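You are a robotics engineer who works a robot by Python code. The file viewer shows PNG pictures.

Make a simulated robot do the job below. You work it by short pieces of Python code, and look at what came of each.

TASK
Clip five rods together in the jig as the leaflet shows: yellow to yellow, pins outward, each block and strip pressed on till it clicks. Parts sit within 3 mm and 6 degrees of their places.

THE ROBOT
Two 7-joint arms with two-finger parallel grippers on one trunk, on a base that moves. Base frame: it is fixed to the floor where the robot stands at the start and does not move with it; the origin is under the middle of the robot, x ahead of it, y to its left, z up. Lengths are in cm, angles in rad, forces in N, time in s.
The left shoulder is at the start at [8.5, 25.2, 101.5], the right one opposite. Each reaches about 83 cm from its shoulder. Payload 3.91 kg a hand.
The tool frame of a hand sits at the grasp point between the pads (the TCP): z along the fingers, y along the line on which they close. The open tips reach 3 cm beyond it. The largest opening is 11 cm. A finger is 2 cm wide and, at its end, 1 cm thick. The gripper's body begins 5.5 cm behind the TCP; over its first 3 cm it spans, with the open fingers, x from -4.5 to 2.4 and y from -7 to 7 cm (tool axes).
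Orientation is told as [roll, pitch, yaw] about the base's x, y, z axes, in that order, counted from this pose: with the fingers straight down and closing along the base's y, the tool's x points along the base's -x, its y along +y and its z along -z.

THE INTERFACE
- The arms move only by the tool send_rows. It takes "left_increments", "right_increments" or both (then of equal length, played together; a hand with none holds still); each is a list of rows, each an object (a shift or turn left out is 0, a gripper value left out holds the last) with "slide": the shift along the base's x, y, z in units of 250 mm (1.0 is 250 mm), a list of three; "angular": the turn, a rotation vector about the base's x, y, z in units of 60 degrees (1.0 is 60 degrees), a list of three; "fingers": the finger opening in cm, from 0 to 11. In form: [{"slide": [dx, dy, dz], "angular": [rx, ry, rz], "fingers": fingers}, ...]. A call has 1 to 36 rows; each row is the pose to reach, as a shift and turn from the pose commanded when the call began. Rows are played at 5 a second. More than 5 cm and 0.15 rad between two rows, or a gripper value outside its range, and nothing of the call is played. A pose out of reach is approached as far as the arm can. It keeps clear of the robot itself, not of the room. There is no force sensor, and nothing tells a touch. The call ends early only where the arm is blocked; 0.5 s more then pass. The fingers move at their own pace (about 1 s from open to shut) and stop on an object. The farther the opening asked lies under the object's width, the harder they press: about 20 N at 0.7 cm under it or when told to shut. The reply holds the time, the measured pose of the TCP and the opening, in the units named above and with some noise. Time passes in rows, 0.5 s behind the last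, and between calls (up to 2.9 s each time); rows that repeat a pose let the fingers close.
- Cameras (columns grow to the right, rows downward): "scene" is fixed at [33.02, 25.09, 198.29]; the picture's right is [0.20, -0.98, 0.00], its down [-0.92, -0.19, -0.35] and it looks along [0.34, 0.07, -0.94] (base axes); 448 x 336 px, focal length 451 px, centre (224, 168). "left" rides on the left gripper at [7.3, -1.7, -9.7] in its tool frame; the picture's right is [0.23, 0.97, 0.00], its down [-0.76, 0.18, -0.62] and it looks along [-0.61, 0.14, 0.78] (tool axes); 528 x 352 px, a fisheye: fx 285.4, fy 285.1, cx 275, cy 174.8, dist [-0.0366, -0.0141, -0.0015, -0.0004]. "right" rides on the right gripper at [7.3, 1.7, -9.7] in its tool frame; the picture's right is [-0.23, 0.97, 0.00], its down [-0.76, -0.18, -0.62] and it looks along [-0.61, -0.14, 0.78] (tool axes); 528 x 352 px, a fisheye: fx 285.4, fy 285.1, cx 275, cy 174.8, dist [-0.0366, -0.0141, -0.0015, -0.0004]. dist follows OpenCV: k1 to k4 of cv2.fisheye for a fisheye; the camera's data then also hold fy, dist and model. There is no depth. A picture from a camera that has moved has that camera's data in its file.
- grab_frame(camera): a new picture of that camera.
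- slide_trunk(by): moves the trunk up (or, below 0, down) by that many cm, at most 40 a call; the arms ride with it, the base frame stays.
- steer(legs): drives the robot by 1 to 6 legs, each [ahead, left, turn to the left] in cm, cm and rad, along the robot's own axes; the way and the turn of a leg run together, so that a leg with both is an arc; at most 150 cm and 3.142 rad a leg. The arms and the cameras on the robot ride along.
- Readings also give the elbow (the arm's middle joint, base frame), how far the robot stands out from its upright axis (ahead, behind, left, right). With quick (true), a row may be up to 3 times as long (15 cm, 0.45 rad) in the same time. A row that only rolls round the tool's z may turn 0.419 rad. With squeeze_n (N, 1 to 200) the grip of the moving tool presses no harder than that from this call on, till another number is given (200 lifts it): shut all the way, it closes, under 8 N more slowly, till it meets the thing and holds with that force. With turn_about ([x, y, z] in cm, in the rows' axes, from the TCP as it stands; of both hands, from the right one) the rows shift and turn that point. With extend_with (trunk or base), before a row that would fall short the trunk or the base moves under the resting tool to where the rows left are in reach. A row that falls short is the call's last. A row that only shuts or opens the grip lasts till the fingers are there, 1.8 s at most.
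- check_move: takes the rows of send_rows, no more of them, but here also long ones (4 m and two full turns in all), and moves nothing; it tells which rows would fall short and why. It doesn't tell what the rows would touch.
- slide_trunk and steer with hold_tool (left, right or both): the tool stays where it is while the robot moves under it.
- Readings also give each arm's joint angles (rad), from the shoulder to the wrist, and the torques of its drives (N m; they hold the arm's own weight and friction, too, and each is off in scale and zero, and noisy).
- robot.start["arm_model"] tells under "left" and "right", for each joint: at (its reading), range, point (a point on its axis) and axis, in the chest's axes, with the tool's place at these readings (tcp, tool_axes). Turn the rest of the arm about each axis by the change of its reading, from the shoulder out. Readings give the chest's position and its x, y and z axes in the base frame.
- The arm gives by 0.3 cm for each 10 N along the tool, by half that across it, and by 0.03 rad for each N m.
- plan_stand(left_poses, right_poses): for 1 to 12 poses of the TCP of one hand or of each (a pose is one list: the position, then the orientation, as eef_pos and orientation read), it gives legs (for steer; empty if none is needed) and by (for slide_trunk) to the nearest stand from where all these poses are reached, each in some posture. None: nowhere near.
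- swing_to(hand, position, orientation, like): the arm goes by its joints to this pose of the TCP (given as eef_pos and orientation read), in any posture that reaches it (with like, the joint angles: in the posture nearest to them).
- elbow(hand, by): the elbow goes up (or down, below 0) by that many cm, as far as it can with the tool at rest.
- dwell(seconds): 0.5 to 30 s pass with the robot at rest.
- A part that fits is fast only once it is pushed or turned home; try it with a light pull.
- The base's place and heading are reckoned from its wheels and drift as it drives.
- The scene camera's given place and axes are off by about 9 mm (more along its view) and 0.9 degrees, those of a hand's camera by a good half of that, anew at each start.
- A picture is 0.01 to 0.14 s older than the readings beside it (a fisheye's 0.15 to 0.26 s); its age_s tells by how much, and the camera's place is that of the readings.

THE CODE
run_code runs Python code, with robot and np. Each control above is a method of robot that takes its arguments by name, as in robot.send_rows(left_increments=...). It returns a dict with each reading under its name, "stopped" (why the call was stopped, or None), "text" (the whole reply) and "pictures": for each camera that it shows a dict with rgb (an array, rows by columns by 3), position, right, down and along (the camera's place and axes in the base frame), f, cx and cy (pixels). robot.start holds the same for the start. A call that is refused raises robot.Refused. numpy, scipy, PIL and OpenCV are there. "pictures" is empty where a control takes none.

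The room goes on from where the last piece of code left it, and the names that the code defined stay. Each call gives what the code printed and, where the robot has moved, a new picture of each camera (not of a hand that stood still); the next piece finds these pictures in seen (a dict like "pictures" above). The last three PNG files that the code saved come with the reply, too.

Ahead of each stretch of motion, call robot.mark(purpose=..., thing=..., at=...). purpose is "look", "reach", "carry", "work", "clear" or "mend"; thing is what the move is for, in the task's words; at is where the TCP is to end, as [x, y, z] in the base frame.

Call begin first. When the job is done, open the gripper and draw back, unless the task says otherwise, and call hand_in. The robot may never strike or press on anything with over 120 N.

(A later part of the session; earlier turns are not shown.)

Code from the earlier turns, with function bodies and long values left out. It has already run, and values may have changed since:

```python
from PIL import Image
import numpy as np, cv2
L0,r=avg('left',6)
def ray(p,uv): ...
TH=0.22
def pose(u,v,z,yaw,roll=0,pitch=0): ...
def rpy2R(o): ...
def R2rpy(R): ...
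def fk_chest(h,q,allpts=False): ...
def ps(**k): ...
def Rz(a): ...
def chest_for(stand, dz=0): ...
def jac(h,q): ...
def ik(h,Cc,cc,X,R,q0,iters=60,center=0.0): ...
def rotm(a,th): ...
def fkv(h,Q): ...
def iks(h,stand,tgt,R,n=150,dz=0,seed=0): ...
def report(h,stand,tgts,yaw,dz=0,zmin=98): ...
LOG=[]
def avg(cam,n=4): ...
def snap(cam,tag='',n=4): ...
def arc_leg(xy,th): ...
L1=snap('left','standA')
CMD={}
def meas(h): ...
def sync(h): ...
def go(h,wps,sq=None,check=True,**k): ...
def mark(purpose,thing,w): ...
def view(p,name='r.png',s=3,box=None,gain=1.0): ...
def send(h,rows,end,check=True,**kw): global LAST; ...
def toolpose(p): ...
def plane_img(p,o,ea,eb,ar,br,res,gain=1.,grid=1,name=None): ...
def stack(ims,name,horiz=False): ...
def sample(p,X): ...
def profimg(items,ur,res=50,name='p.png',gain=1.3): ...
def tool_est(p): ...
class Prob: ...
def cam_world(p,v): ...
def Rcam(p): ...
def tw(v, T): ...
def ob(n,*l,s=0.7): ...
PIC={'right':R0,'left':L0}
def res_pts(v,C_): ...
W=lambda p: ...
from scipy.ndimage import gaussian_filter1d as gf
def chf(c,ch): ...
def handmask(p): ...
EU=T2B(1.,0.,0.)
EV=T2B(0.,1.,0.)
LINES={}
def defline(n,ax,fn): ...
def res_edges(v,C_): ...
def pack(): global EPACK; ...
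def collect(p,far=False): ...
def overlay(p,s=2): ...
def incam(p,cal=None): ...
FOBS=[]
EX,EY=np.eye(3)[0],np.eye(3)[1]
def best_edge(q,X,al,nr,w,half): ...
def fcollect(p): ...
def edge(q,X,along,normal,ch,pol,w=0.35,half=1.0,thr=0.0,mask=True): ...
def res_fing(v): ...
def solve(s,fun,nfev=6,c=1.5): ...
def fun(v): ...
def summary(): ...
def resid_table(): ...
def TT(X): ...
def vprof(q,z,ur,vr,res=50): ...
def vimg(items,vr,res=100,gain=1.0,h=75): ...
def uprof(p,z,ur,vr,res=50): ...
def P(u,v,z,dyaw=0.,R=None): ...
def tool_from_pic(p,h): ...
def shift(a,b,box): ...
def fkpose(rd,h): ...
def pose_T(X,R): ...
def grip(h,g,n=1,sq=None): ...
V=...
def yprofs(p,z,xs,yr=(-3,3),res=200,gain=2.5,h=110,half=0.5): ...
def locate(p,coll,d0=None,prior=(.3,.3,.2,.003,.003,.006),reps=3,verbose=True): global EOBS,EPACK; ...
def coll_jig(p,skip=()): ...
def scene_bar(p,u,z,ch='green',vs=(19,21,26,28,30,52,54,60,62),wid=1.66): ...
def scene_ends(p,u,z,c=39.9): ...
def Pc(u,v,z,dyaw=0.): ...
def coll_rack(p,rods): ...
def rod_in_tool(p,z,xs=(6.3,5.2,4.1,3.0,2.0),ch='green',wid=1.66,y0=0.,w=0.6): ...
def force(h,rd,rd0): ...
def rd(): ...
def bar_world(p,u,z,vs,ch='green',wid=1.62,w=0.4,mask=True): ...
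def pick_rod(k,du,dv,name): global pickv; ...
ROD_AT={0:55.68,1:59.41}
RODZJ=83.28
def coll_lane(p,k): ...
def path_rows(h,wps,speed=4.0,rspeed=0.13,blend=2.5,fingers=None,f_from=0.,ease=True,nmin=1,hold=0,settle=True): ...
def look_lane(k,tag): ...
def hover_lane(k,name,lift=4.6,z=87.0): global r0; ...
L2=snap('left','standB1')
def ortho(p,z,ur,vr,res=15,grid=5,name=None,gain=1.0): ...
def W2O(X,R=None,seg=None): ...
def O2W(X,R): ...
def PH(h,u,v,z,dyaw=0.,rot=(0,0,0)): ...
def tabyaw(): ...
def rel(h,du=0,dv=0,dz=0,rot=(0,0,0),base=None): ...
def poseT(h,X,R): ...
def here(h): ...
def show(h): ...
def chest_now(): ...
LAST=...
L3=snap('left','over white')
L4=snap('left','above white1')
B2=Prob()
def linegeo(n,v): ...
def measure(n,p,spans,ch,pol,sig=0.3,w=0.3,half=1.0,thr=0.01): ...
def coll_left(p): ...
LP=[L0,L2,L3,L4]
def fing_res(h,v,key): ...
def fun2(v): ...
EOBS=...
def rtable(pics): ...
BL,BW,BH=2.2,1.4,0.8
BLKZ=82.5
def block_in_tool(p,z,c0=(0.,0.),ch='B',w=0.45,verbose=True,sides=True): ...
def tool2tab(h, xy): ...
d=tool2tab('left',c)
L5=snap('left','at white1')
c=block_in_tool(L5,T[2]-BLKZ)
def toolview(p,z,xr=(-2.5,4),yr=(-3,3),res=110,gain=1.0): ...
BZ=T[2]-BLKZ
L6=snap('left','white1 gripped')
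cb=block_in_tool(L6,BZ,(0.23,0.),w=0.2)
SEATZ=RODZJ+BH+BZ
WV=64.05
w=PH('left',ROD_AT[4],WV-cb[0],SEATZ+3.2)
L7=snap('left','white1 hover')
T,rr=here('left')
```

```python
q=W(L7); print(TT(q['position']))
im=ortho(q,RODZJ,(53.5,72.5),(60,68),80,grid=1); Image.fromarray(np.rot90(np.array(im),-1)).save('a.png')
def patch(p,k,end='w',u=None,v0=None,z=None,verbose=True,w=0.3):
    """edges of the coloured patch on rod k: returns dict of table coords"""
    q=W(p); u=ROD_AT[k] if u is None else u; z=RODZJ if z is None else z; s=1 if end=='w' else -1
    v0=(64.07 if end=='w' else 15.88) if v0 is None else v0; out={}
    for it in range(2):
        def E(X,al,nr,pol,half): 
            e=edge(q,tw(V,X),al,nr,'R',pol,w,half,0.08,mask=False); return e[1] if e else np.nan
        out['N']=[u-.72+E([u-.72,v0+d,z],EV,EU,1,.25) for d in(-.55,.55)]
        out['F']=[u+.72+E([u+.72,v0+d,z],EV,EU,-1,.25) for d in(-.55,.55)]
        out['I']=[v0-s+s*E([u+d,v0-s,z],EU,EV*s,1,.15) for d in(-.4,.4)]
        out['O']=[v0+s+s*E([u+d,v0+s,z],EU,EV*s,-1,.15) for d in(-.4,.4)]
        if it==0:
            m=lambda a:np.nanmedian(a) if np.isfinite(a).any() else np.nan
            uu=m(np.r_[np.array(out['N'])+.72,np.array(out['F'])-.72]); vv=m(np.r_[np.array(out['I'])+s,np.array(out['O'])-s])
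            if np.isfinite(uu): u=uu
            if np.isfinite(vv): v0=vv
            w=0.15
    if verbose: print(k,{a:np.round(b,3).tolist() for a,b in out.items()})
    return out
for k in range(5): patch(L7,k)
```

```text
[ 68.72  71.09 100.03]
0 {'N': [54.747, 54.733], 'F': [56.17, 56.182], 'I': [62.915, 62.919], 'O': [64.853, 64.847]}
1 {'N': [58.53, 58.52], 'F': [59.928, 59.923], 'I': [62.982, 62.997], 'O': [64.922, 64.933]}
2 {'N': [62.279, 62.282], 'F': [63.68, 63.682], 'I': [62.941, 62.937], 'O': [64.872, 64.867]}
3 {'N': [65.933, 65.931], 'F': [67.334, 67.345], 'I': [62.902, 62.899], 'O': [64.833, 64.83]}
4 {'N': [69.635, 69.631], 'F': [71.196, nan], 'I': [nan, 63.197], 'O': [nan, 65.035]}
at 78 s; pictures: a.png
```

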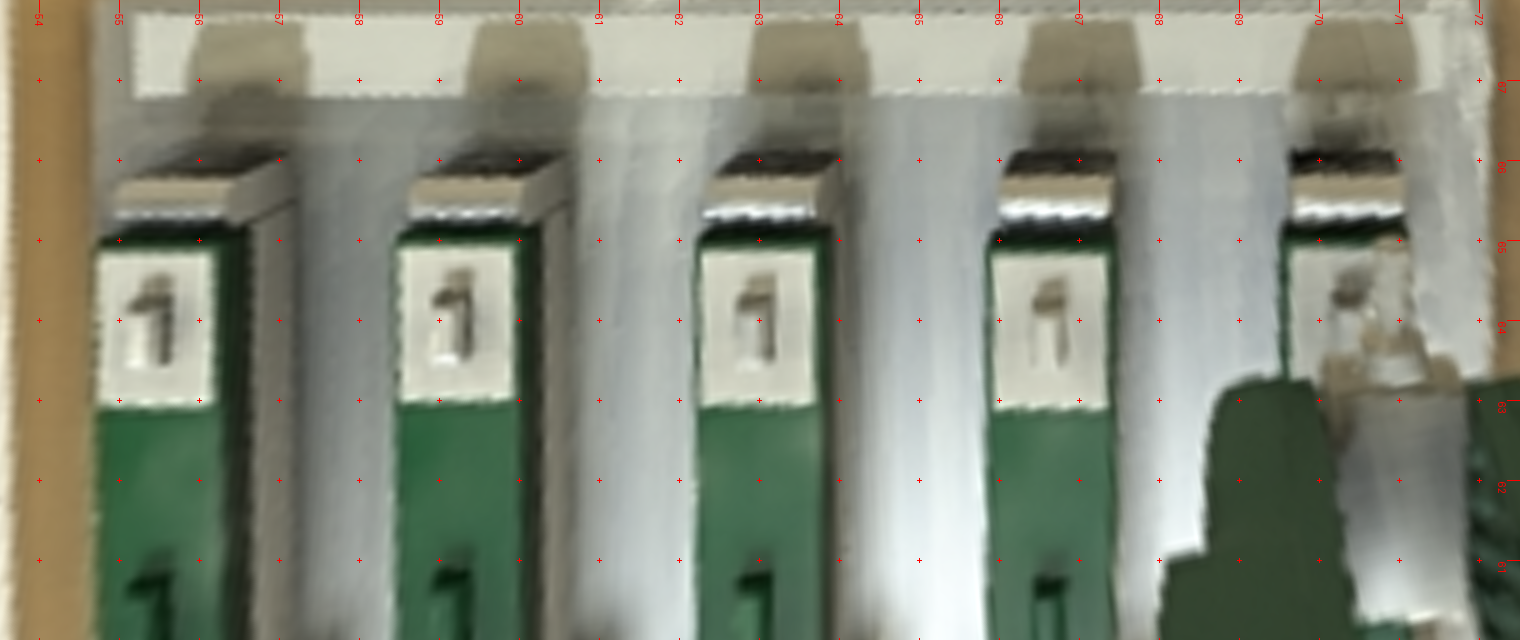

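```python
def pcen(p,k,end='w',guess=None,z=None):
    o=patch(p,k,end,*(guess if guess is not None else (None,None)),z=z,verbose=False); s=1 if end=='w' else -1
    return np.array([(np.nanmean(o['N'])+np.nanmean(o['F']))/2,(np.nanmean(o['I'])+np.nanmean(o['O']))/2]),np.nanmean(o['F'])-np.nanmean(o['N']),s*(np.nanmean(o['O'])-np.nanmean(o['I']))
PW={k:pcen(L7,k)[0] for k in range(4)}
q=W(L7); e=[edge(q,tw(V,[u,64.9,RODZJ]),EU,EV,'R',-1,0.2,0.12,0.05,mask=False) for u in(69.85,70.1,70.35)]; print([64.9+a[1] for a in e])
PW[4]=np.array([69.633+0.70,np.mean([64.9+a[1] for a in e])-0.966]); print(PW)
def block_world(p,cb,bz):
    Xt,Rt=W(p)['toolw']; return TT(Xt+Rt@np.array([cb[0],cb[1],bz+BH]))
cb=(0.12,0.0)
bw=block_world(L7,cb,BZ); print(bw)
d=PW[4]-bw[:2]; print(d)
go('left',[rel('left',d[0],d[1],RODZJ+0.75-bw[2])],speed=1.2,hold=1)
L8=snap('left','white1 low')
def locp(p,ks,P_,end='w'):
    out=[]
    for k in ks:
        c,wd,ln=pcen(p,k,end,P_[k]); out.append(np.r_[c-P_[k],wd,ln])
    out=np.array(out); print(np.round(out,3).tolist()); return out
o=locp(L8,(0,1,2,3),PW); print(block_world(L8,cb,BZ)); print(block_in_tool(L8,BZ,cb,w=0.2,sides=False))
im=ortho(W(L8),RODZJ,(53.5,72.5),(60,68),80,grid=1); Image.fromarray(np.rot90(np.array(im),-1)).save('a.png')
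```

```text
[np.float64(64.92214804987664), np.float64(64.92091647196852), np.float64(64.9078052108291)]
{0: array([55.46, 63.88]), 1: array([59.23, 63.96]), 2: array([62.98, 63.9 ]), 3: array([66.64, 63.87]), 4: array([70.33, 63.95])}
[70.43 63.99 86.57]
[-0.1  -0.04]
t=79.3 left T=[70.37 63.89 87.16] rot=[ 2. -1.  3.] err=[-0.02  0.    0.01] gap=1.31 q=[ 2.42  1.74 -1.6   1.25  1.46 -1.76 -1.65] el=[ 40.  60. 101.] tq=[3.49, -5.33, 9.22, 1.18, 0.0, 0.05, 0.0]
[[0.043, 0.038, 1.419, 1.934], [0.03, 0.029, 1.425, 1.932], [0.042, 0.033, 1.417, 1.928], [0.037, 0.02, 1.417, 1.923]]
[70.46 63.99 84.04]
ys [[nan, -0.547, nan], [0.648, 0.649, 0.65]] far [-1.   -0.98 -0.97] near [1.29 1.13] -> x,y 0.116 0.0 width 1.196
(np.float64(0.11553064476500696), 0.0)
at 79 s; pictures: scene, left, a.png
```

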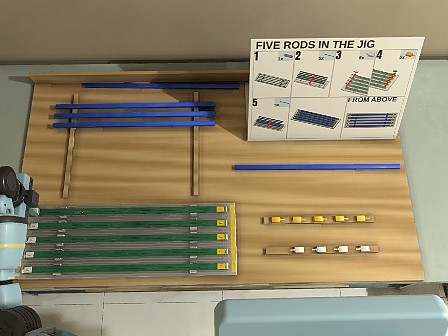

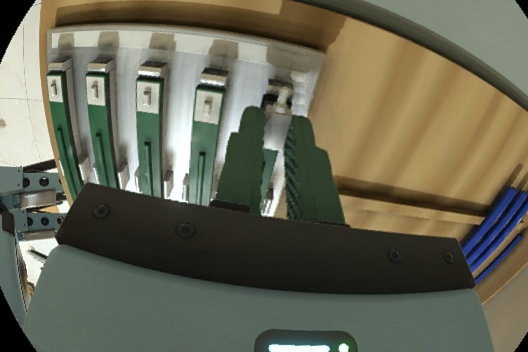

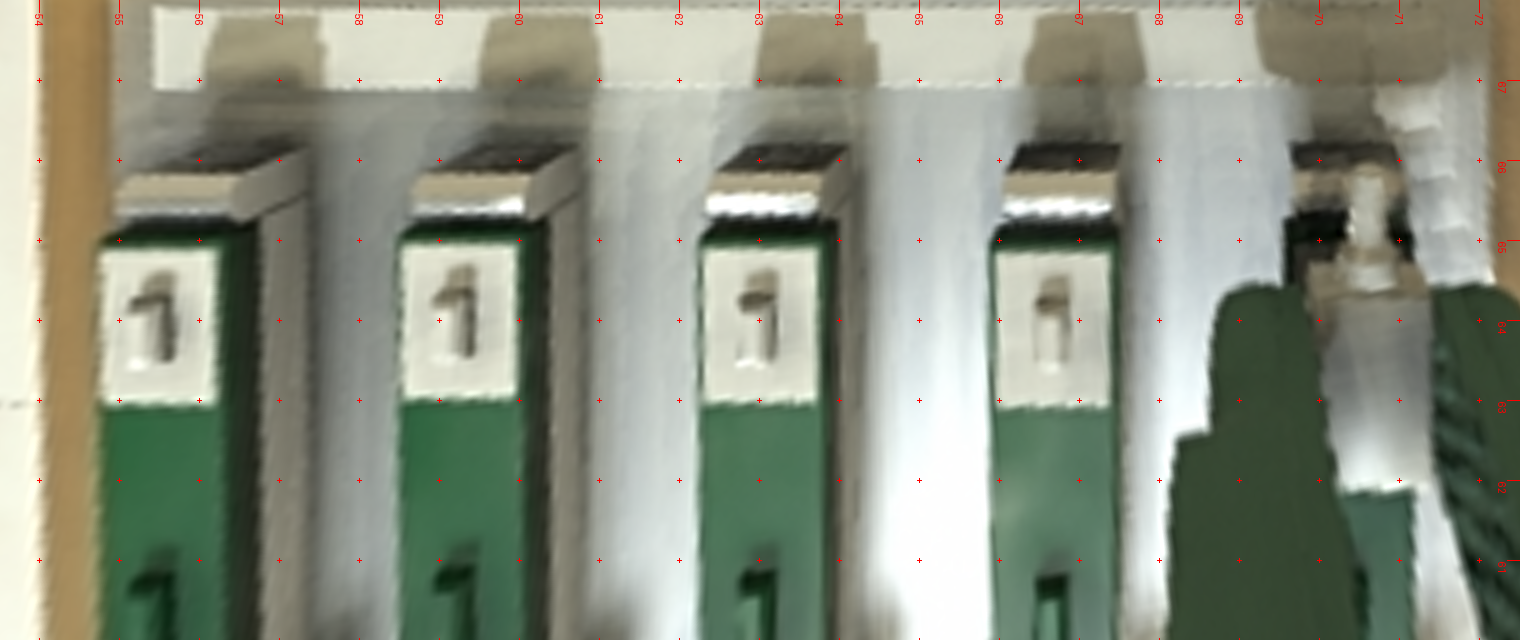

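```python
r0=rd()
mark('work','first white block',rel('left',-0.1,0,-0.76))
go('left',[rel('left',-0.1,0,-0.2),rel('left',-0.1,0,-1.1)],speed=0.3,blend=0.1,ease=False)
def force(h,rd,rd0):
    Cc=np.array(rd['chest axes']).T; X,A,pts,axs=fk_chest(h,rd[h+'_joint angles'],True)
    J=np.cross(axs,X-pts)/100; dt=np.array(rd[h+'_joint torques'])-np.array(rd0[h+'_joint torques'])
    w=np.array([1,1,1,1,3,3,3.]); F=np.linalg.lstsq(J*w[:,None],-dt*w,rcond=None)[0]
    return Rz(-tabyaw())@(Cc@F)
print('F',force('left',LAST,r0))
L9=snap('left','white1 press')
o=locp(L9,(0,1,2,3),PW); print(block_world(L9,cb,BZ)); print(block_in_tool(L9,BZ,cb,w=0.2,sides=False))
stack([toolview(L8,BZ),toolview(L9,BZ)],'a.png',True)
```

```text
t=80.4 left T=[70.31 63.85 86.41] rot=[ 3. -5.  1.] err=[ 0.02 -0.03  0.36] gap=1.31 q=[ 2.4   1.75 -1.61  1.26  1.47 -1.72 -1.64] el=[ 39.  59. 101.] tq=[0.95, -3.12, 5.56, 1.38, 0.51, -0.54, 0.07]
F [ 3.37  2.35 10.77]
[[0.075, 0.085, 1.411, 1.92], [0.053, 0.07, 1.406, 1.93], [0.05, 0.067, 1.407, 1.927], [0.038, 0.046, 1.41, 1.922]]
[70.35 63.98 83.26]
ys [[nan, -0.549, nan], [0.649, 0.648, 0.655]] far [-0.99 -0.98 -0.97] near [1.3  1.13] -> x,y 0.116 0.0 width 1.197
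(np.float64(0.11563000729280726), 0.0)
at 80 s; pictures: scene, left, a.png
```

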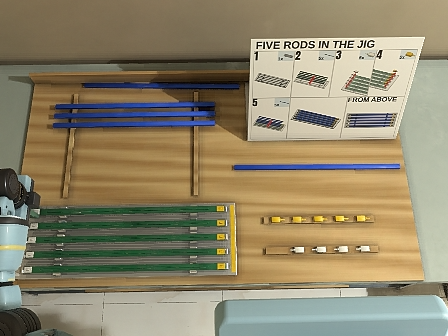

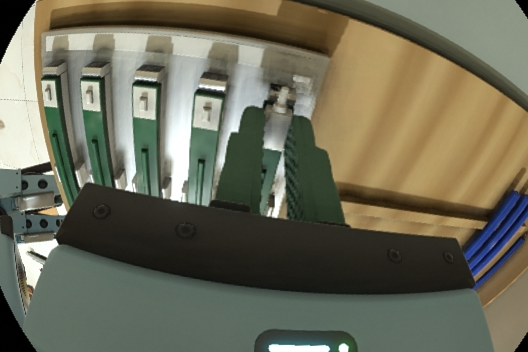

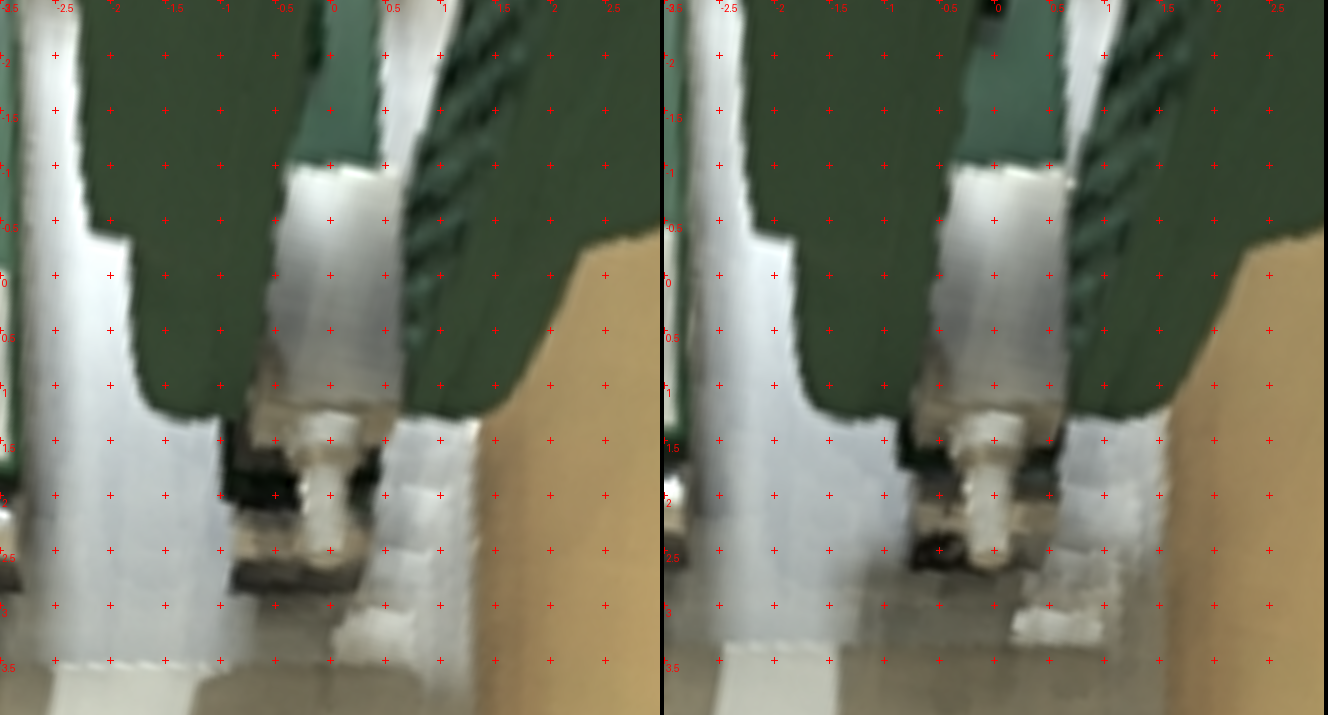

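```python
go('left',[rel('left',0,0,-0.6)],speed=0.3,ease=False)
print('F',force('left',LAST,r0))
L10=snap('left','white1 press2')
o=locp(L10,(0,1,2,3),PW); print(block_world(L10,cb,BZ)); print(block_in_tool(L10,BZ,cb,w=0.2,sides=False))
stack([toolview(L9,BZ),toolview(L10,BZ)],'a.png',True)
```

```text
t=81.1 left T=[70.29 63.83 86.39] rot=[  6. -10.   0.] err=[ 0.01 -0.05  0.94] gap=1.31 q=[ 2.4   1.75 -1.61  1.26  1.48 -1.72 -1.64] el=[ 39.  59. 101.] tq=[-0.72, -2.74, 1.7, 1.35, 0.96, -0.54, 0.0]
F [ 3.02  4.48 22.03]
[[0.045, 0.065, 1.419, 1.931], [0.026, 0.049, 1.41, 1.926], [0.027, 0.048, 1.394, 1.931], [0.017, 0.029, 1.41, 1.928]]
[70.32 63.95 83.24]
ys [[nan, -0.552, nan], [0.658, 0.65, 0.656]] far [-0.99 -0.98 -0.97] near [1.29 1.13] -> x,y 0.116 0.0 width 1.202
(np.float64(0.11619822305121807), 0.0)
at 81 s; pictures: scene, a.png
```

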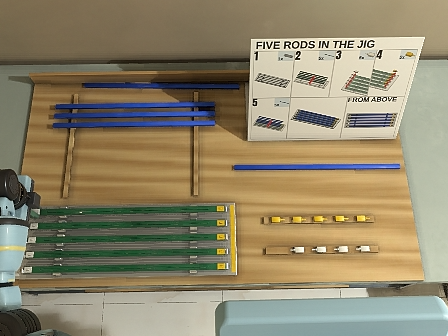

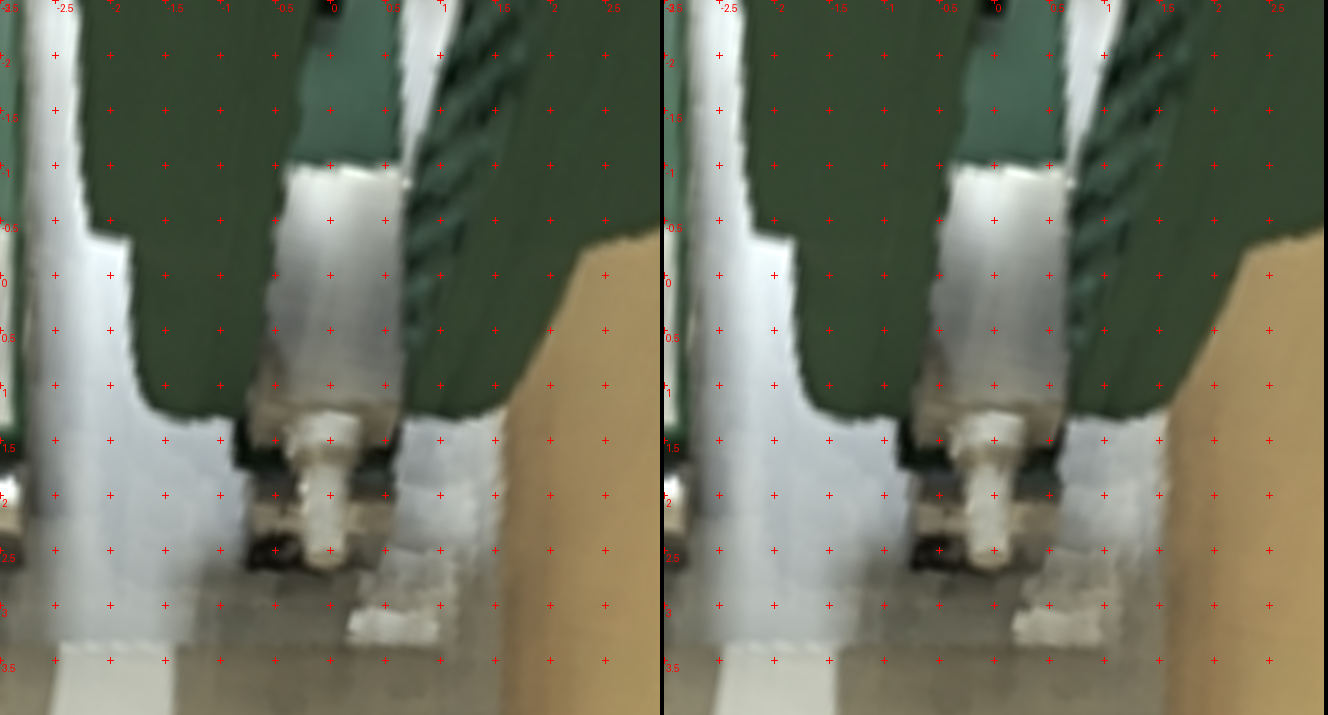

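```python
go('left',[rel('left',0,0,0.94+0.35)],speed=0.5,ease=False,hold=1)
print('F',force('left',LAST,r0))
L11=snap('left','white1 pull')
o=locp(L11,(0,1,2,3),PW); print(block_world(L11,cb,BZ))
stack([toolview(p,BZ+BH,xr=(-5,3.5),yr=(-2,2),res=110,gain=1.5) for p in(L8,L10,L11)],'a.png',True)
```

```text
t=82.4 left T=[70.24 63.77 86.71] rot=[ 2. -3.  3.] err=[-0.05 -0.11 -0.03] gap=1.31 q=[ 2.4   1.75 -1.6   1.26  1.47 -1.74 -1.64] el=[ 39.  59. 101.] tq=[2.83, -3.92, 9.0, 1.02, -0.05, -0.62, -0.01]
F [ 3.62 -0.05 -0.24]
[[-0.008, -0.018, 1.413, 1.936], [-0.015, -0.021, 1.415, 1.934], [-0.001, -0.015, 1.414, 1.932], [-0.01, -0.025, 1.416, 1.93]]
[70.3  63.89 83.52]
at 82 s; pictures: scene, a.png
```

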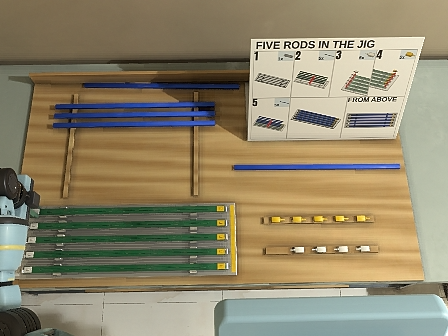

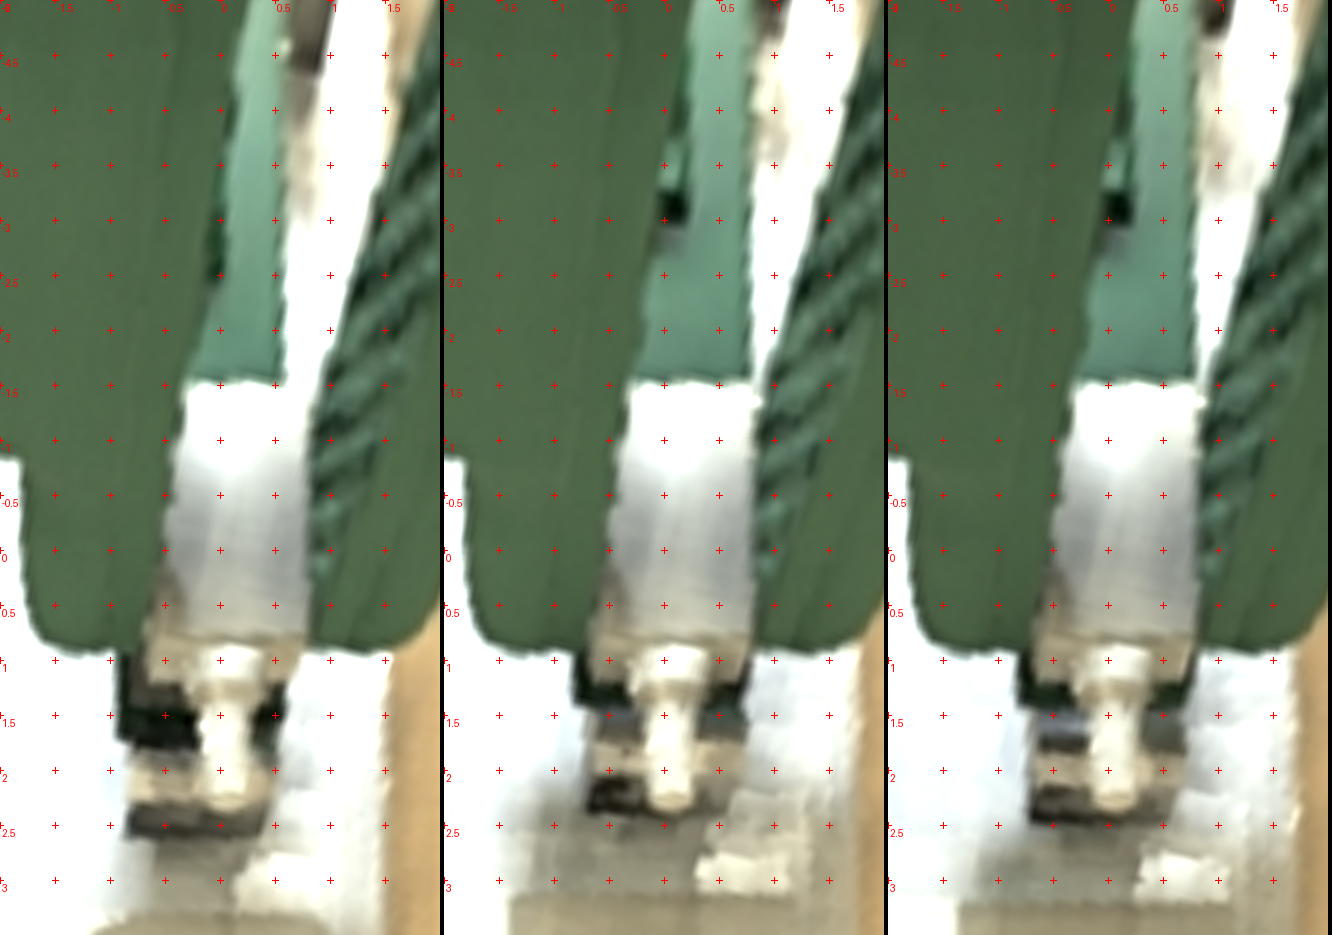

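```python
def release_and_go(h,name,wps,nxt,g=2.8,down=0.36,**k):
    mark('clear',name,rel(h,0,0,4))
    go(h,[rel(h,0.03,0.08 if h=='left' else 0,-down)],speed=0.4,ease=False,settle=False)
    grip(h,g)
    p=snap(h,name+' released')
    mark('reach',nxt,wps[-1])
    go(h,[rel(h,0,0,4.5)]+wps,speed=4.7,blend=3.0,hold=1,**k)
    return p
WB=[(59.61,1.42-5.64*i) for i in range(5)]
w=PH('left',WB[1][0],WB[1][1]+0.05,87.0)
Lr=release_and_go('left','first white block',[PH('left',65.5,30,91),rel('left',0,0,3,base=w),w],'second white block')
La=snap('left','above white2'); Sa=snap('scene','white1 placed'); T,rr=here('left')
c=block_in_tool(La,T[2]-BLKZ,(0,0.))
stack([toolview(Lr,BZ,res=100),toolview(La,T[2]-BLKZ,res=100)],'a.png',True)
stack([ortho(W(Sa),84,(52,74),(58,70),50,grid=1)],'b.png',True)
```

```text
t=82.9 left T=[70.41 63.94 86.35] rot=[ 1. -1.  3.] err=[ 0.1  -0.02 -0.03] gap=1.31 q=[ 2.39  1.75 -1.6   1.25  1.48 -1.73 -1.65] el=[ 39.  59. 101.] tq=[2.47, -4.8, 9.02, 0.62, -0.09, -0.32, -0.05]
t=83.4 left T=[70.36 63.94 86.32] rot=[ 1. -1.  3.] err=[ 0.05 -0.02 -0.06] gap=2.8 q=[ 2.39  1.75 -1.6   1.26  1.48 -1.73 -1.65] el=[ 40.  59. 101.] tq=[3.25, -5.41, 9.6, 0.65, 0.02, 0.0, -0.08]
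t=88.0 left T=[59.5  -4.04 87.04] rot=[ 1. -1.  3.] err=[-0.11  0.13  0.04] gap=2.8 q=[ 2.36  0.49 -1.66  1.83  1.72 -1.53  0.18] el=[ 62.  28. 107.] tq=[13.53, -0.33, 10.28, -0.85, 0.02, 0.08, 0.04]
ys [[-0.743, -0.735, -0.731], [0.624, 0.623, 0.625]] far [-1.09 -1.08 -1.09] near [1.03 1.06] -> x,y 0.013 -0.056 width 1.36
at 88 s; pictures: scene, left, a.png, b.png
```

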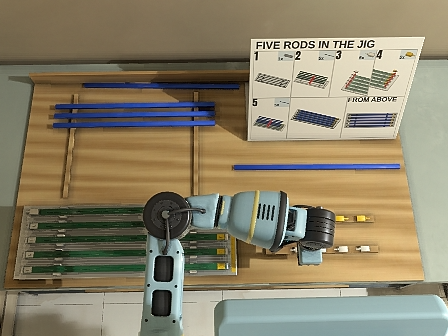

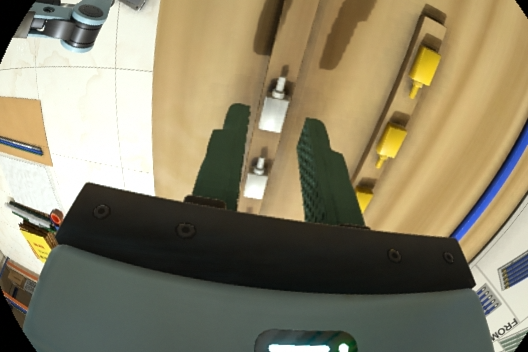

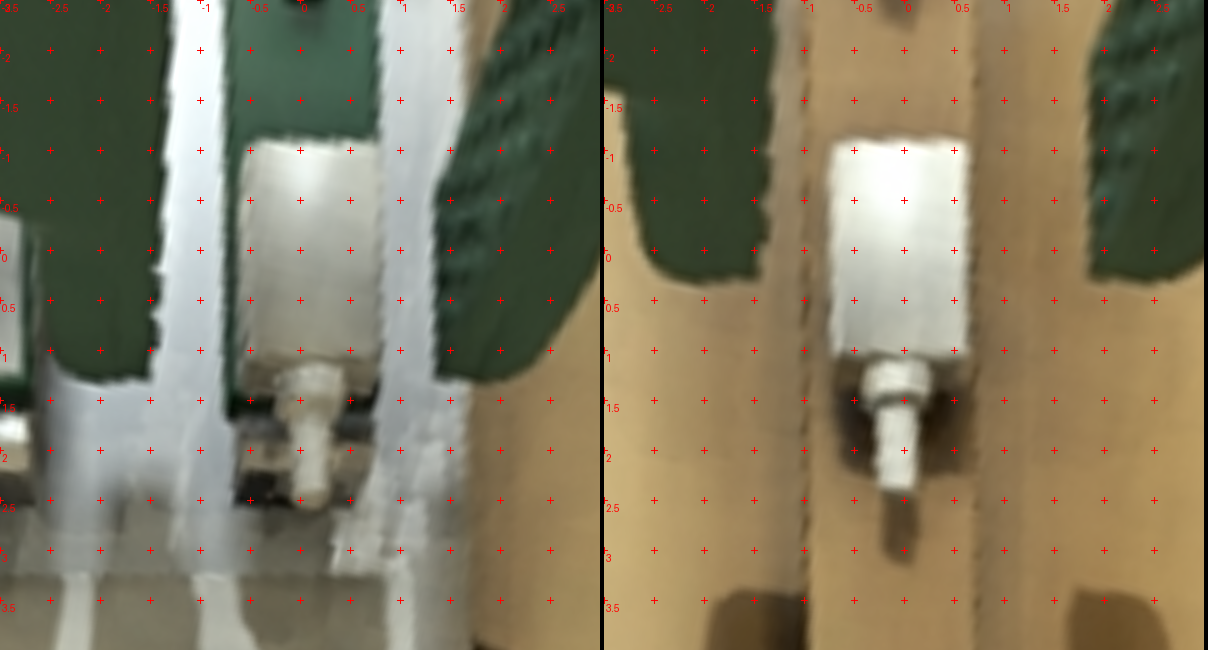

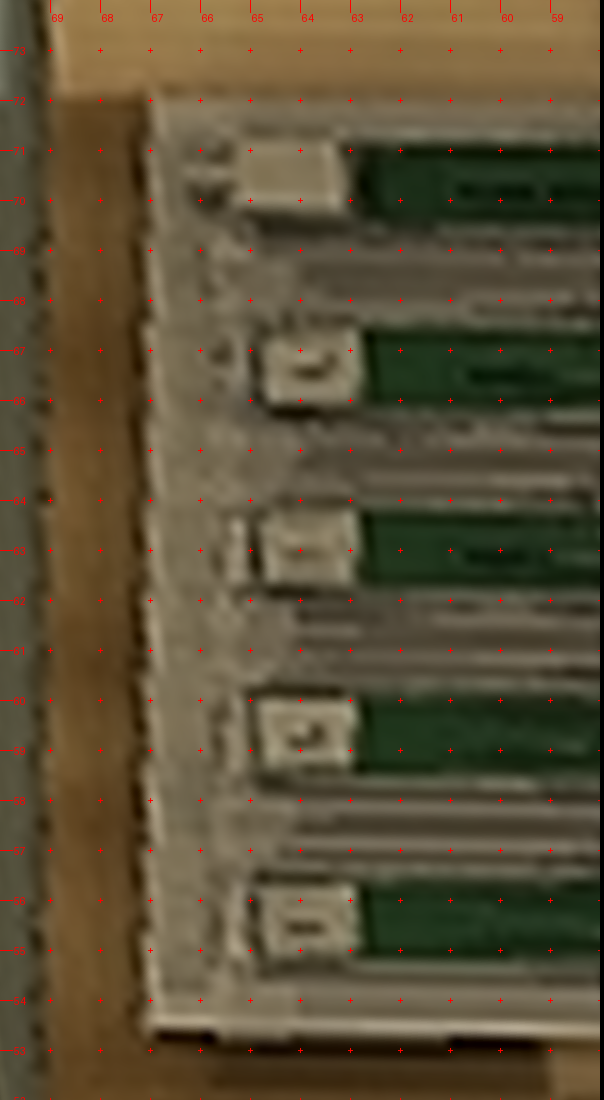

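```python
def pick_block(h,name,c,ch='B'):
    global BZ,cb
    T,rr=here(h); d=tool2tab(h,c)
    go(h,[rel(h,d[0],d[1],84.93-T[2])],speed=1.2,settle=False)
    grip(h,0.); T,rr=here(h); BZ=T[2]-BLKZ
    assert 1.2<LAST[h+'_finger_gap']<1.5
def held(p,ch='B',x0=0.):
    """x of the held block's centre from its far edge"""
    q=incam(p)
    for w in(0.5,0.15):
        far=[edge(q,np.array([x0-BL/2,dy,BZ]),EY,EX,ch,1,w,0.12,0.02,mask=False) for dy in((-.1,0.15,.4) if p['cam']=='left' else(.1,-.15,-.4))]
        xf=np.array([x0-BL/2+e[1] if e else np.nan for e in far]); x0=np.nanmean(xf)+BL/2
    return x0,xf
def white_hover(k,name):
    global cb,Lh
    p=snap('left',name+' gripped'); x0,xf=held(p); cb=(x0,0.); print('held',x0,xf,'BZ',BZ)
    w=PH('left',PW[k][0]-0.02,PW[k][1]-cb[0]+0.02,RODZJ+BH+BZ+0.85)
    mark('carry',name,rel('left',0,0,-0.9,base=w))
    go('left',[rel('left',0,0,5.5),PH('left',max(63.5,(60+PW[k][0])/2),30,91),rel('left',0,0,3.2,base=w),w],speed=4.7,blend=3.0,hold=1)
    return white_err(k,name+' hover')
def white_err(k,tag):
    global Lh
    Lh=snap('left',tag); ks=[j for j in range(k) if j>=k-3]
    o=locp(Lh,ks,PW); bw=block_world(Lh,cb,BZ)
    off=o[-2:,:2].mean(0); e=PW[k]-(bw[:2]-off); print('block',bw,'needs',e.round(3),'height',round(bw[2]-RODZJ,2),'held',held(Lh,x0=cb[0]))
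    return e,bw[2]-RODZJ
pick_block('left','second white block',c)
e,hh=white_hover(3,'second white block')
im=ortho(W(Lh),RODZJ,(53.5,72.5),(60,68),80,grid=1); Image.fromarray(np.rot90(np.array(im),-1)).save('a.png')
```

```text
t=89.1 left T=[59.53 -4.05 84.84] rot=[ 1. -2. -1.] err=[-0.03  0.11 -0.05] gap=2.8 q=[ 2.32  0.5  -1.68  1.84  1.68 -1.5   0.19] el=[ 62.  28. 106.] tq=[13.83, 0.54, 9.91, -0.49, -0.06, 0.14, 0.05]
t=89.6 left T=[59.52 -4.04 84.83] rot=[ 1. -2. -1.] err=[-0.04  0.11 -0.06] gap=1.28 q=[ 2.32  0.5  -1.68  1.84  1.68 -1.5   0.19] el=[ 62.  28. 106.] tq=[13.7, 0.49, 10.19, -0.98, 0.12, 0.07, -0.01]
held 0.016501312825784487 [-1.09 -1.08 -1.08] BZ 2.3299999999999983
t=94.1 left T=[66.54 63.79 87.31] rot=[ 1. -2. -1.] err=[-0.08 -0.07  0.05] gap=1.28 q=[ 2.27  1.87 -1.48  1.41  1.51 -1.74 -1.61] el=[ 35.  60. 101.] tq=[1.49, -2.53, 9.63, 0.86, 0.07, 0.01, 0.07]
[[0.002, -0.02, 1.427, 1.937], [0.002, -0.033, 1.413, 1.941], [-0.005, -0.039, 1.417, 1.923]]
block [66.56 63.87 84.18] needs [ 0.07 -0.04] height 0.9 held (np.float64(0.0098102150238073), array([-1.09, -1.1 , -1.08]))
at 94 s; pictures: scene, left, a.png
```

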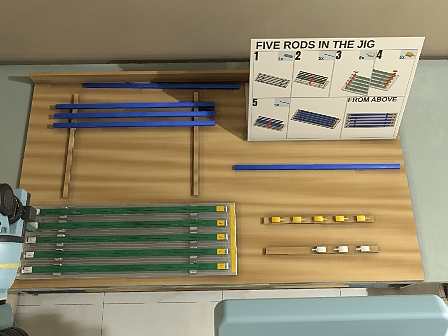

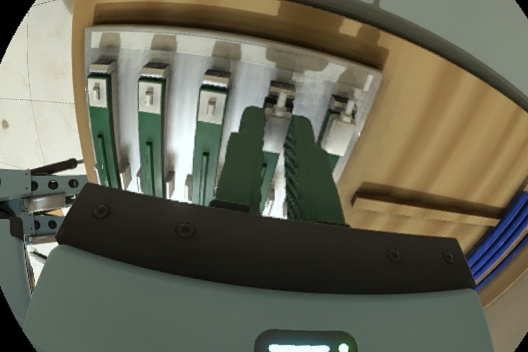

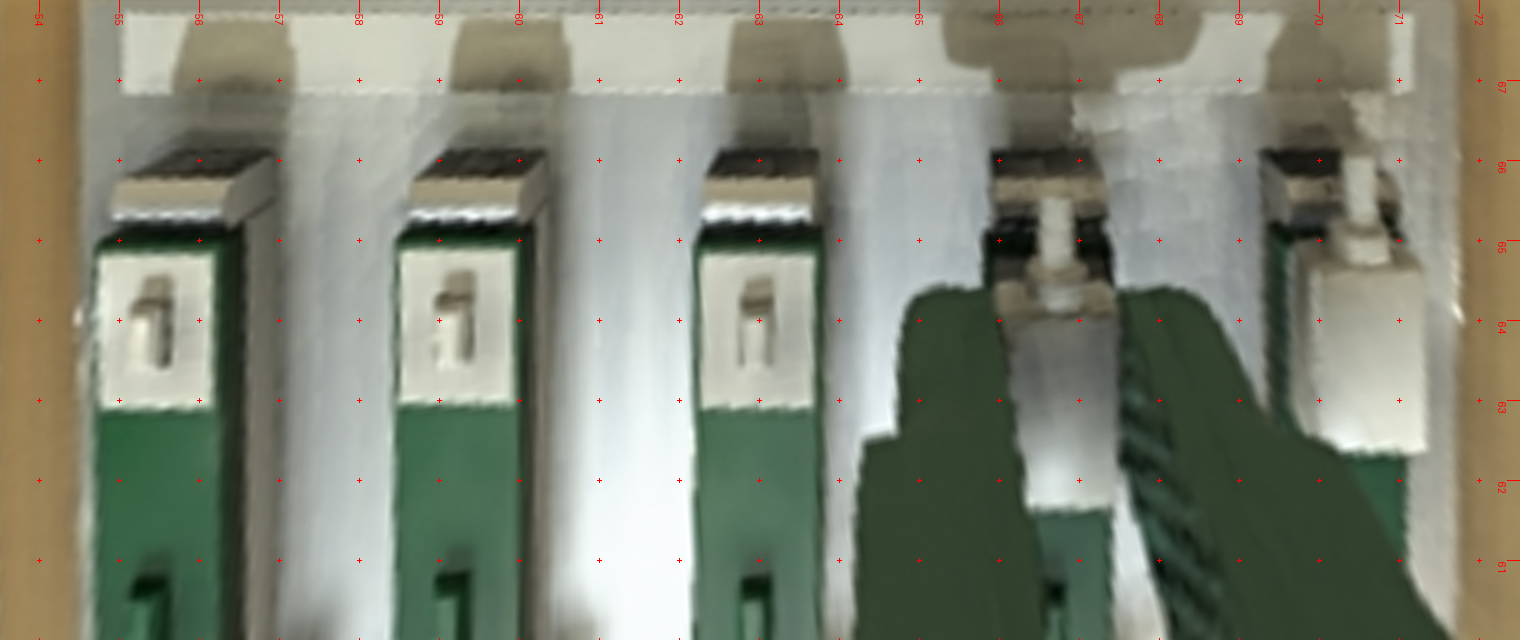

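```python
def trackerr(h): return Rz(-tabyaw())@(meas(h)[0]-CMD[h][0])
def rib_x(p,yy=None):
    """tool x of the dark end face of the rod's rib, seen beyond the block"""
    q=incam(p); xs=np.arange(-4.2,-2.0,0.02); yy=(0.02 if p['cam']=='left' else -0.02) if yy is None else yy
    X,Y=np.meshgrid(xs,np.linspace(yy-.04,yy+.08,5) if p['cam']=='left' else np.linspace(yy-.08,yy+.04,5)); g=gf(sample(q,np.stack([X,Y,BZ+BH+0*X],-1)).mean((0,2)),3)
    i=np.argmin(g); return round(xs[i],3),round(g[i]/np.median(g),2)
def press_block(h,name,e,hh,errfn,k):
    global r0,Pp,Pq
    r0=rd(); c=e+0.6*trackerr(h)[:2]; z_seat=here(h)[0][2]-hh; tz=trackerr(h)[2]
    mark('work',name,rel(h,c[0],c[1],-hh))
    go(h,[rel(h,c[0],c[1],-0.25),rel(h,c[0],c[1],-hh+tz-0.33)],speed=0.36,blend=0.1,ease=False)
    print('F',force(h,LAST,r0)); e2,h2=errfn(k,name+' touch')
    if h2>0.13: print('NOT SEATED'); return False
    go(h,[rel(h,0,0,-0.65)],speed=0.35,ease=False); print('F',force(h,LAST,r0)); Pp=snap(h,name+' pressed'); z1=here(h)[0][2]
    go(h,[rel(h,0,0,trackerr(h)[2]+0.35)],speed=0.7,ease=False,hold=1); Pq=snap(h,name+' pulled'); z2=here(h)[0][2]
    print('rose',round(z2-z1,2),'rib',rib_x(Pp),rib_x(Pq))
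    stack([toolview(p,BZ+BH,xr=(-5,3.5),yr=(-2,2),res=100,gain=1.4) for p in(Pp,Pq)],'a.png',True)
    return True
press_block('left','second white block',e,hh,white_err,3)
```

```text
t=95.2 left T=[66.6  63.86 86.7 ] rot=[  5. -10.   2.] err=[-0.04  0.08  0.62] gap=1.28 q=[ 2.26  1.87 -1.5   1.42  1.52 -1.71 -1.61] el=[ 35.  61. 101.] tq=[-0.8, -1.77, 3.81, 1.02, 0.58, 0.02, 0.07]
F [ 0.3   1.95 16.59]
[[0.165, 0.142, 1.403, 1.919], [0.133, 0.125, 1.394, 1.925], [0.11, 0.122, 1.403, 1.928]]
block [66.69 63.87 83.62] needs [0.07 0.12] height 0.34 held (np.float64(0.009362224848642686), array([-1.09, -1.1 , -1.08]))
NOT SEATED
at 95 s; pictures: scene, left
```

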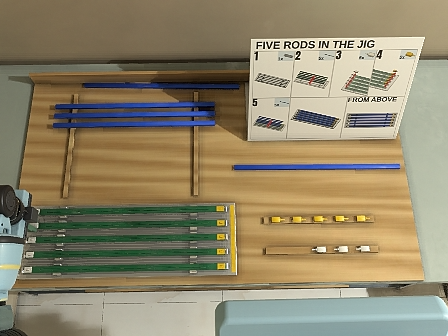

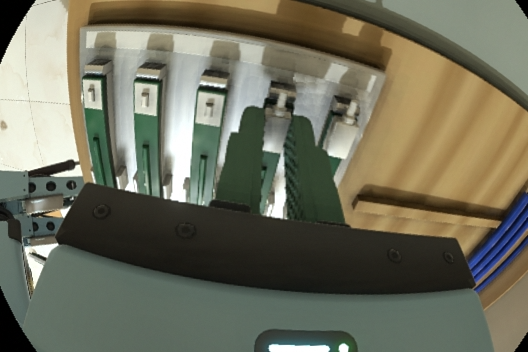

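```python
def fit_hand(p,P_,ks,end='w',verbose=True):
    """camera offset (du,dv,dz,yaw) from the visible patches; returns function mapping apparent table points to map points"""
    cam=TT(W(p)['position']); H=cam[2]-RODZJ; A=[];b=[]; ws=[]
    for k in ks:
        c,wd,ln=pcen(p,k,end,P_[k])
        if not np.isfinite(c).all(): continue
        r=c-cam[:2]; wt=1/(0.006+0.0008*abs(r[0]))
        A+=[np.array([1,0,r[0]/H,-r[1]])*wt,np.array([0,1,r[1]/H,r[0]])*wt]; b+=[(P_[k][0]-c[0])*wt,(P_[k][1]-c[1])*wt]
    A+=[np.array([0,0,1/0.08,0]),np.array([0,0,0,1/0.0015])]; b+=[0,0]
    x=np.linalg.lstsq(np.array(A),np.array(b),rcond=None)[0]
    if verbose: print('cam offset',np.round(x[:3],3).tolist(),'yaw',round(x[3]*1000,1),'res',np.round(np.array(A)@x-b,1))
    def f(X): r=X[:2]-cam[:2]; return X+np.array([x[0]-x[3]*r[1],x[1]+x[3]*r[0],x[2]])
    return f
def white_err(k,tag,p=None):
    global Lh
    Lh=snap('left',tag) if p is None else p
    bw=fit_hand(Lh,PW,[j for j in range(k) if j>=k-3])(block_world(Lh,cb,BZ)); e=PW[k]-bw[:2]
    print('block',bw,'needs',e.round(3).tolist(),'height',round(bw[2]-RODZJ,2),'held',round(held(Lh,x0=cb[0])[0],3))
    return e,bw[2]-RODZJ
for p in LOG[-2:]: white_err(3,'',p)
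mark('mend','second white block',rel('left',0.04,0.06,0.3))
go('left',[rel('left',0,0,0.45),rel('left',0.04,0.06,0.5)],speed=0.25,blend=0.05,ease=False)
print('F',force('left',LAST,r0)); e,hh=white_err(3,'white2 retry')
```

```text
cam offset [-0.0, 0.045, 0.014] yaw 0.9 res [-0.1  0.7  0.3 -0.  -0.1 -0.4  0.2  0.6]
block [66.57 63.92 84.19] needs [0.068, -0.054] height 0.91 held 0.01
cam offset [-0.105, -0.078, 0.088] yaw 0.9 res [ 0.4  0.8 -0.2 -0.2 -0.1 -0.3  1.1  0.6]
block [66.59 63.79 83.71] needs [0.044, 0.076] height 0.43 held 0.009
t=96.1 left T=[66.63 63.87 86.73] rot=[ 3. -5.  2.] err=[-0.05  0.03  0.15] gap=1.28 q=[ 2.29  1.87 -1.5   1.41  1.51 -1.73 -1.61] el=[ 36.  61. 101.] tq=[0.63, -2.08, 7.46, 0.38, -0.2, 0.12, -0.04]
F [-0.7  -1.31  6.32]
cam offset [-0.148, -0.1, 0.058] yaw 0.1 res [ 0.3  0.3 -0.1 -0.4 -0.1  0.1  0.7  0.1]
block [66.6  63.76 83.72] needs [0.031, 0.105] height 0.44 held 0.009
at 96 s; pictures: scene
```

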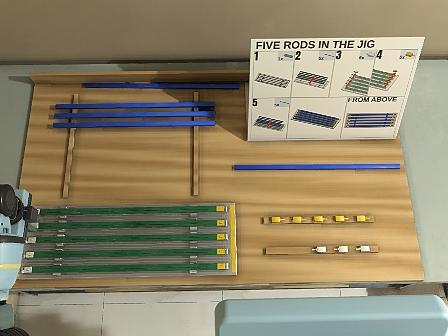

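```python
go('left',[rel('left',0.04,0.14,0.0)],speed=0.07,ease=False,hold=1)
print('F',force('left',LAST,r0)); e,hh=white_err(3,'white2 retry')
```

```text
t=97.2 left T=[66.67 64.05 86.63] rot=[ 3. -2.  2.] err=[-0.05  0.07  0.05] gap=1.28 q=[ 2.29  1.86 -1.5   1.4   1.51 -1.73 -1.61] el=[ 36.  61. 101.] tq=[1.5, -2.83, 9.16, 1.16, 0.24, 0.18, 0.03]
F [-0.77  0.76  1.58]
cam offset [-0.034, -0.051, 0.023] yaw 0.2 res [ 0.4  0.2 -0.5 -0.   0.1 -0.1  0.3  0.2]
block [66.67 63.95 83.58] needs [-0.029, -0.087] height 0.3 held 0.01
at 97 s; pictures: scene
```

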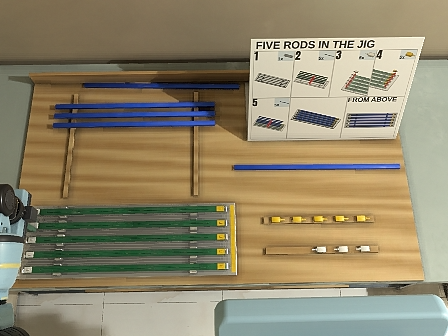

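```python
def press_block(h,name,e,hh,errfn,k,first=0.25):
    global r0,Pp,Pq
    r0=rd(); c=e; tz=trackerr(h)[2]
    mark('work',name,rel(h,c[0],c[1],-hh))
    go(h,[rel(h,c[0],c[1],-first),rel(h,c[0],c[1],-hh+tz-0.12)],speed=0.36,blend=0.1,ease=False)
    print('F',force(h,LAST,r0)); e2,h2=errfn(k,name+' touch')
    if h2>0.15: print('NOT SEATED'); return False,e2,h2
    return press_home(h,name),e2,h2
def press_home(h,name):
    global Pp,Pq
    go(h,[rel(h,0,0,trackerr(h)[2]-1.0)],speed=0.45,ease=False); print('F',force(h,LAST,r0)); Pp=snap(h,name+' pressed'); z1=here(h)[0][2]
    go(h,[rel(h,0,0,trackerr(h)[2]+0.35)],speed=0.7,ease=False,hold=1); Pq=snap(h,name+' pulled'); z2=here(h)[0][2]
    print('rose',round(z2-z1,2),'rib',rib_x(Pp),rib_x(Pq))
    stack([toolview(p,BZ+BH,xr=(-5,3.5),yr=(-2,2),res=100,gain=1.4) for p in(Pp,Pq)],'a.png',True)
    return True
press_block('left','second white block',np.array([-0.01,-0.03]),hh,white_err,3,first=0.1)
white_err(3,'',Pp); white_err(3,'',Pq)
```

```text
t=97.9 left T=[66.74 63.97 86.56] rot=[ 5. -5.  1.] err=[0.02 0.02 0.35] gap=1.28 q=[ 2.28  1.87 -1.51  1.41  1.51 -1.72 -1.61] el=[ 35.  61. 101.] tq=[0.41, -2.94, 7.01, 1.7, 1.12, 0.07, -0.01]
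F [0.97 3.79 6.56]
cam offset [-0.065, -0.029, 0.016] yaw 0.5 res [ 0.2  0.5 -0.2 -0.2  0.  -0.2  0.2  0.4]
block [66.64 64.   83.48] needs [-0.005, -0.133] height 0.2 held 0.009
NOT SEATED
Traceback (most recent call last):
  File "code76", line 18, in <module>
    white_err(3,'',Pp); white_err(3,'',Pq)
                   ^^
NameError: name 'Pp' is not defined
at 98 s; pictures: scene
```

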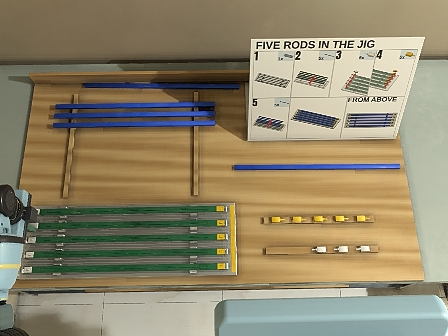

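```python
press_home('left','second white block')
white_err(3,'',Pp); white_err(3,'',Pq)
```

```text
t=98.8 left T=[66.72 63.97 86.54] rot=[ 7. -9.  1.] err=[0.01 0.01 0.98] gap=1.28 q=[ 2.28  1.87 -1.51  1.41  1.51 -1.71 -1.61] el=[ 35.  61. 101.] tq=[-1.16, -3.29, 1.9, 2.29, 1.61, 0.14, 0.05]
F [ 0.3   6.38 20.95]
t=99.9 left T=[66.65 63.92 86.87] rot=[ 6. -3.  1.] err=[-0.06 -0.03 -0.02] gap=1.28 q=[ 2.28  1.86 -1.49  1.4   1.51 -1.74 -1.61] el=[ 35.  61. 101.] tq=[1.57, -3.03, 9.72, 1.71, 0.77, 0.08, -0.02]
rose 0.33 rib (np.float64(-3.22), np.float32(0.35)) (np.float64(-3.18), np.float32(0.25))
cam offset [-0.1, -0.018, -0.026] yaw 0.2 res [ 0.   0.5 -0.2 -0.6  0.1  0.1 -0.3  0.1]
block [66.64 63.98 83.42] needs [-0.002, -0.115] height 0.14 held 0.008
cam offset [0.005, 0.035, 0.023] yaw 0.5 res [ 0.1  0.5 -0.  -0.2 -0.  -0.2  0.3  0.3]
block [66.7  63.99 83.85] needs [-0.061, -0.127] height 0.57 held 0.008
at 100 s; pictures: scene, left, a.png
```

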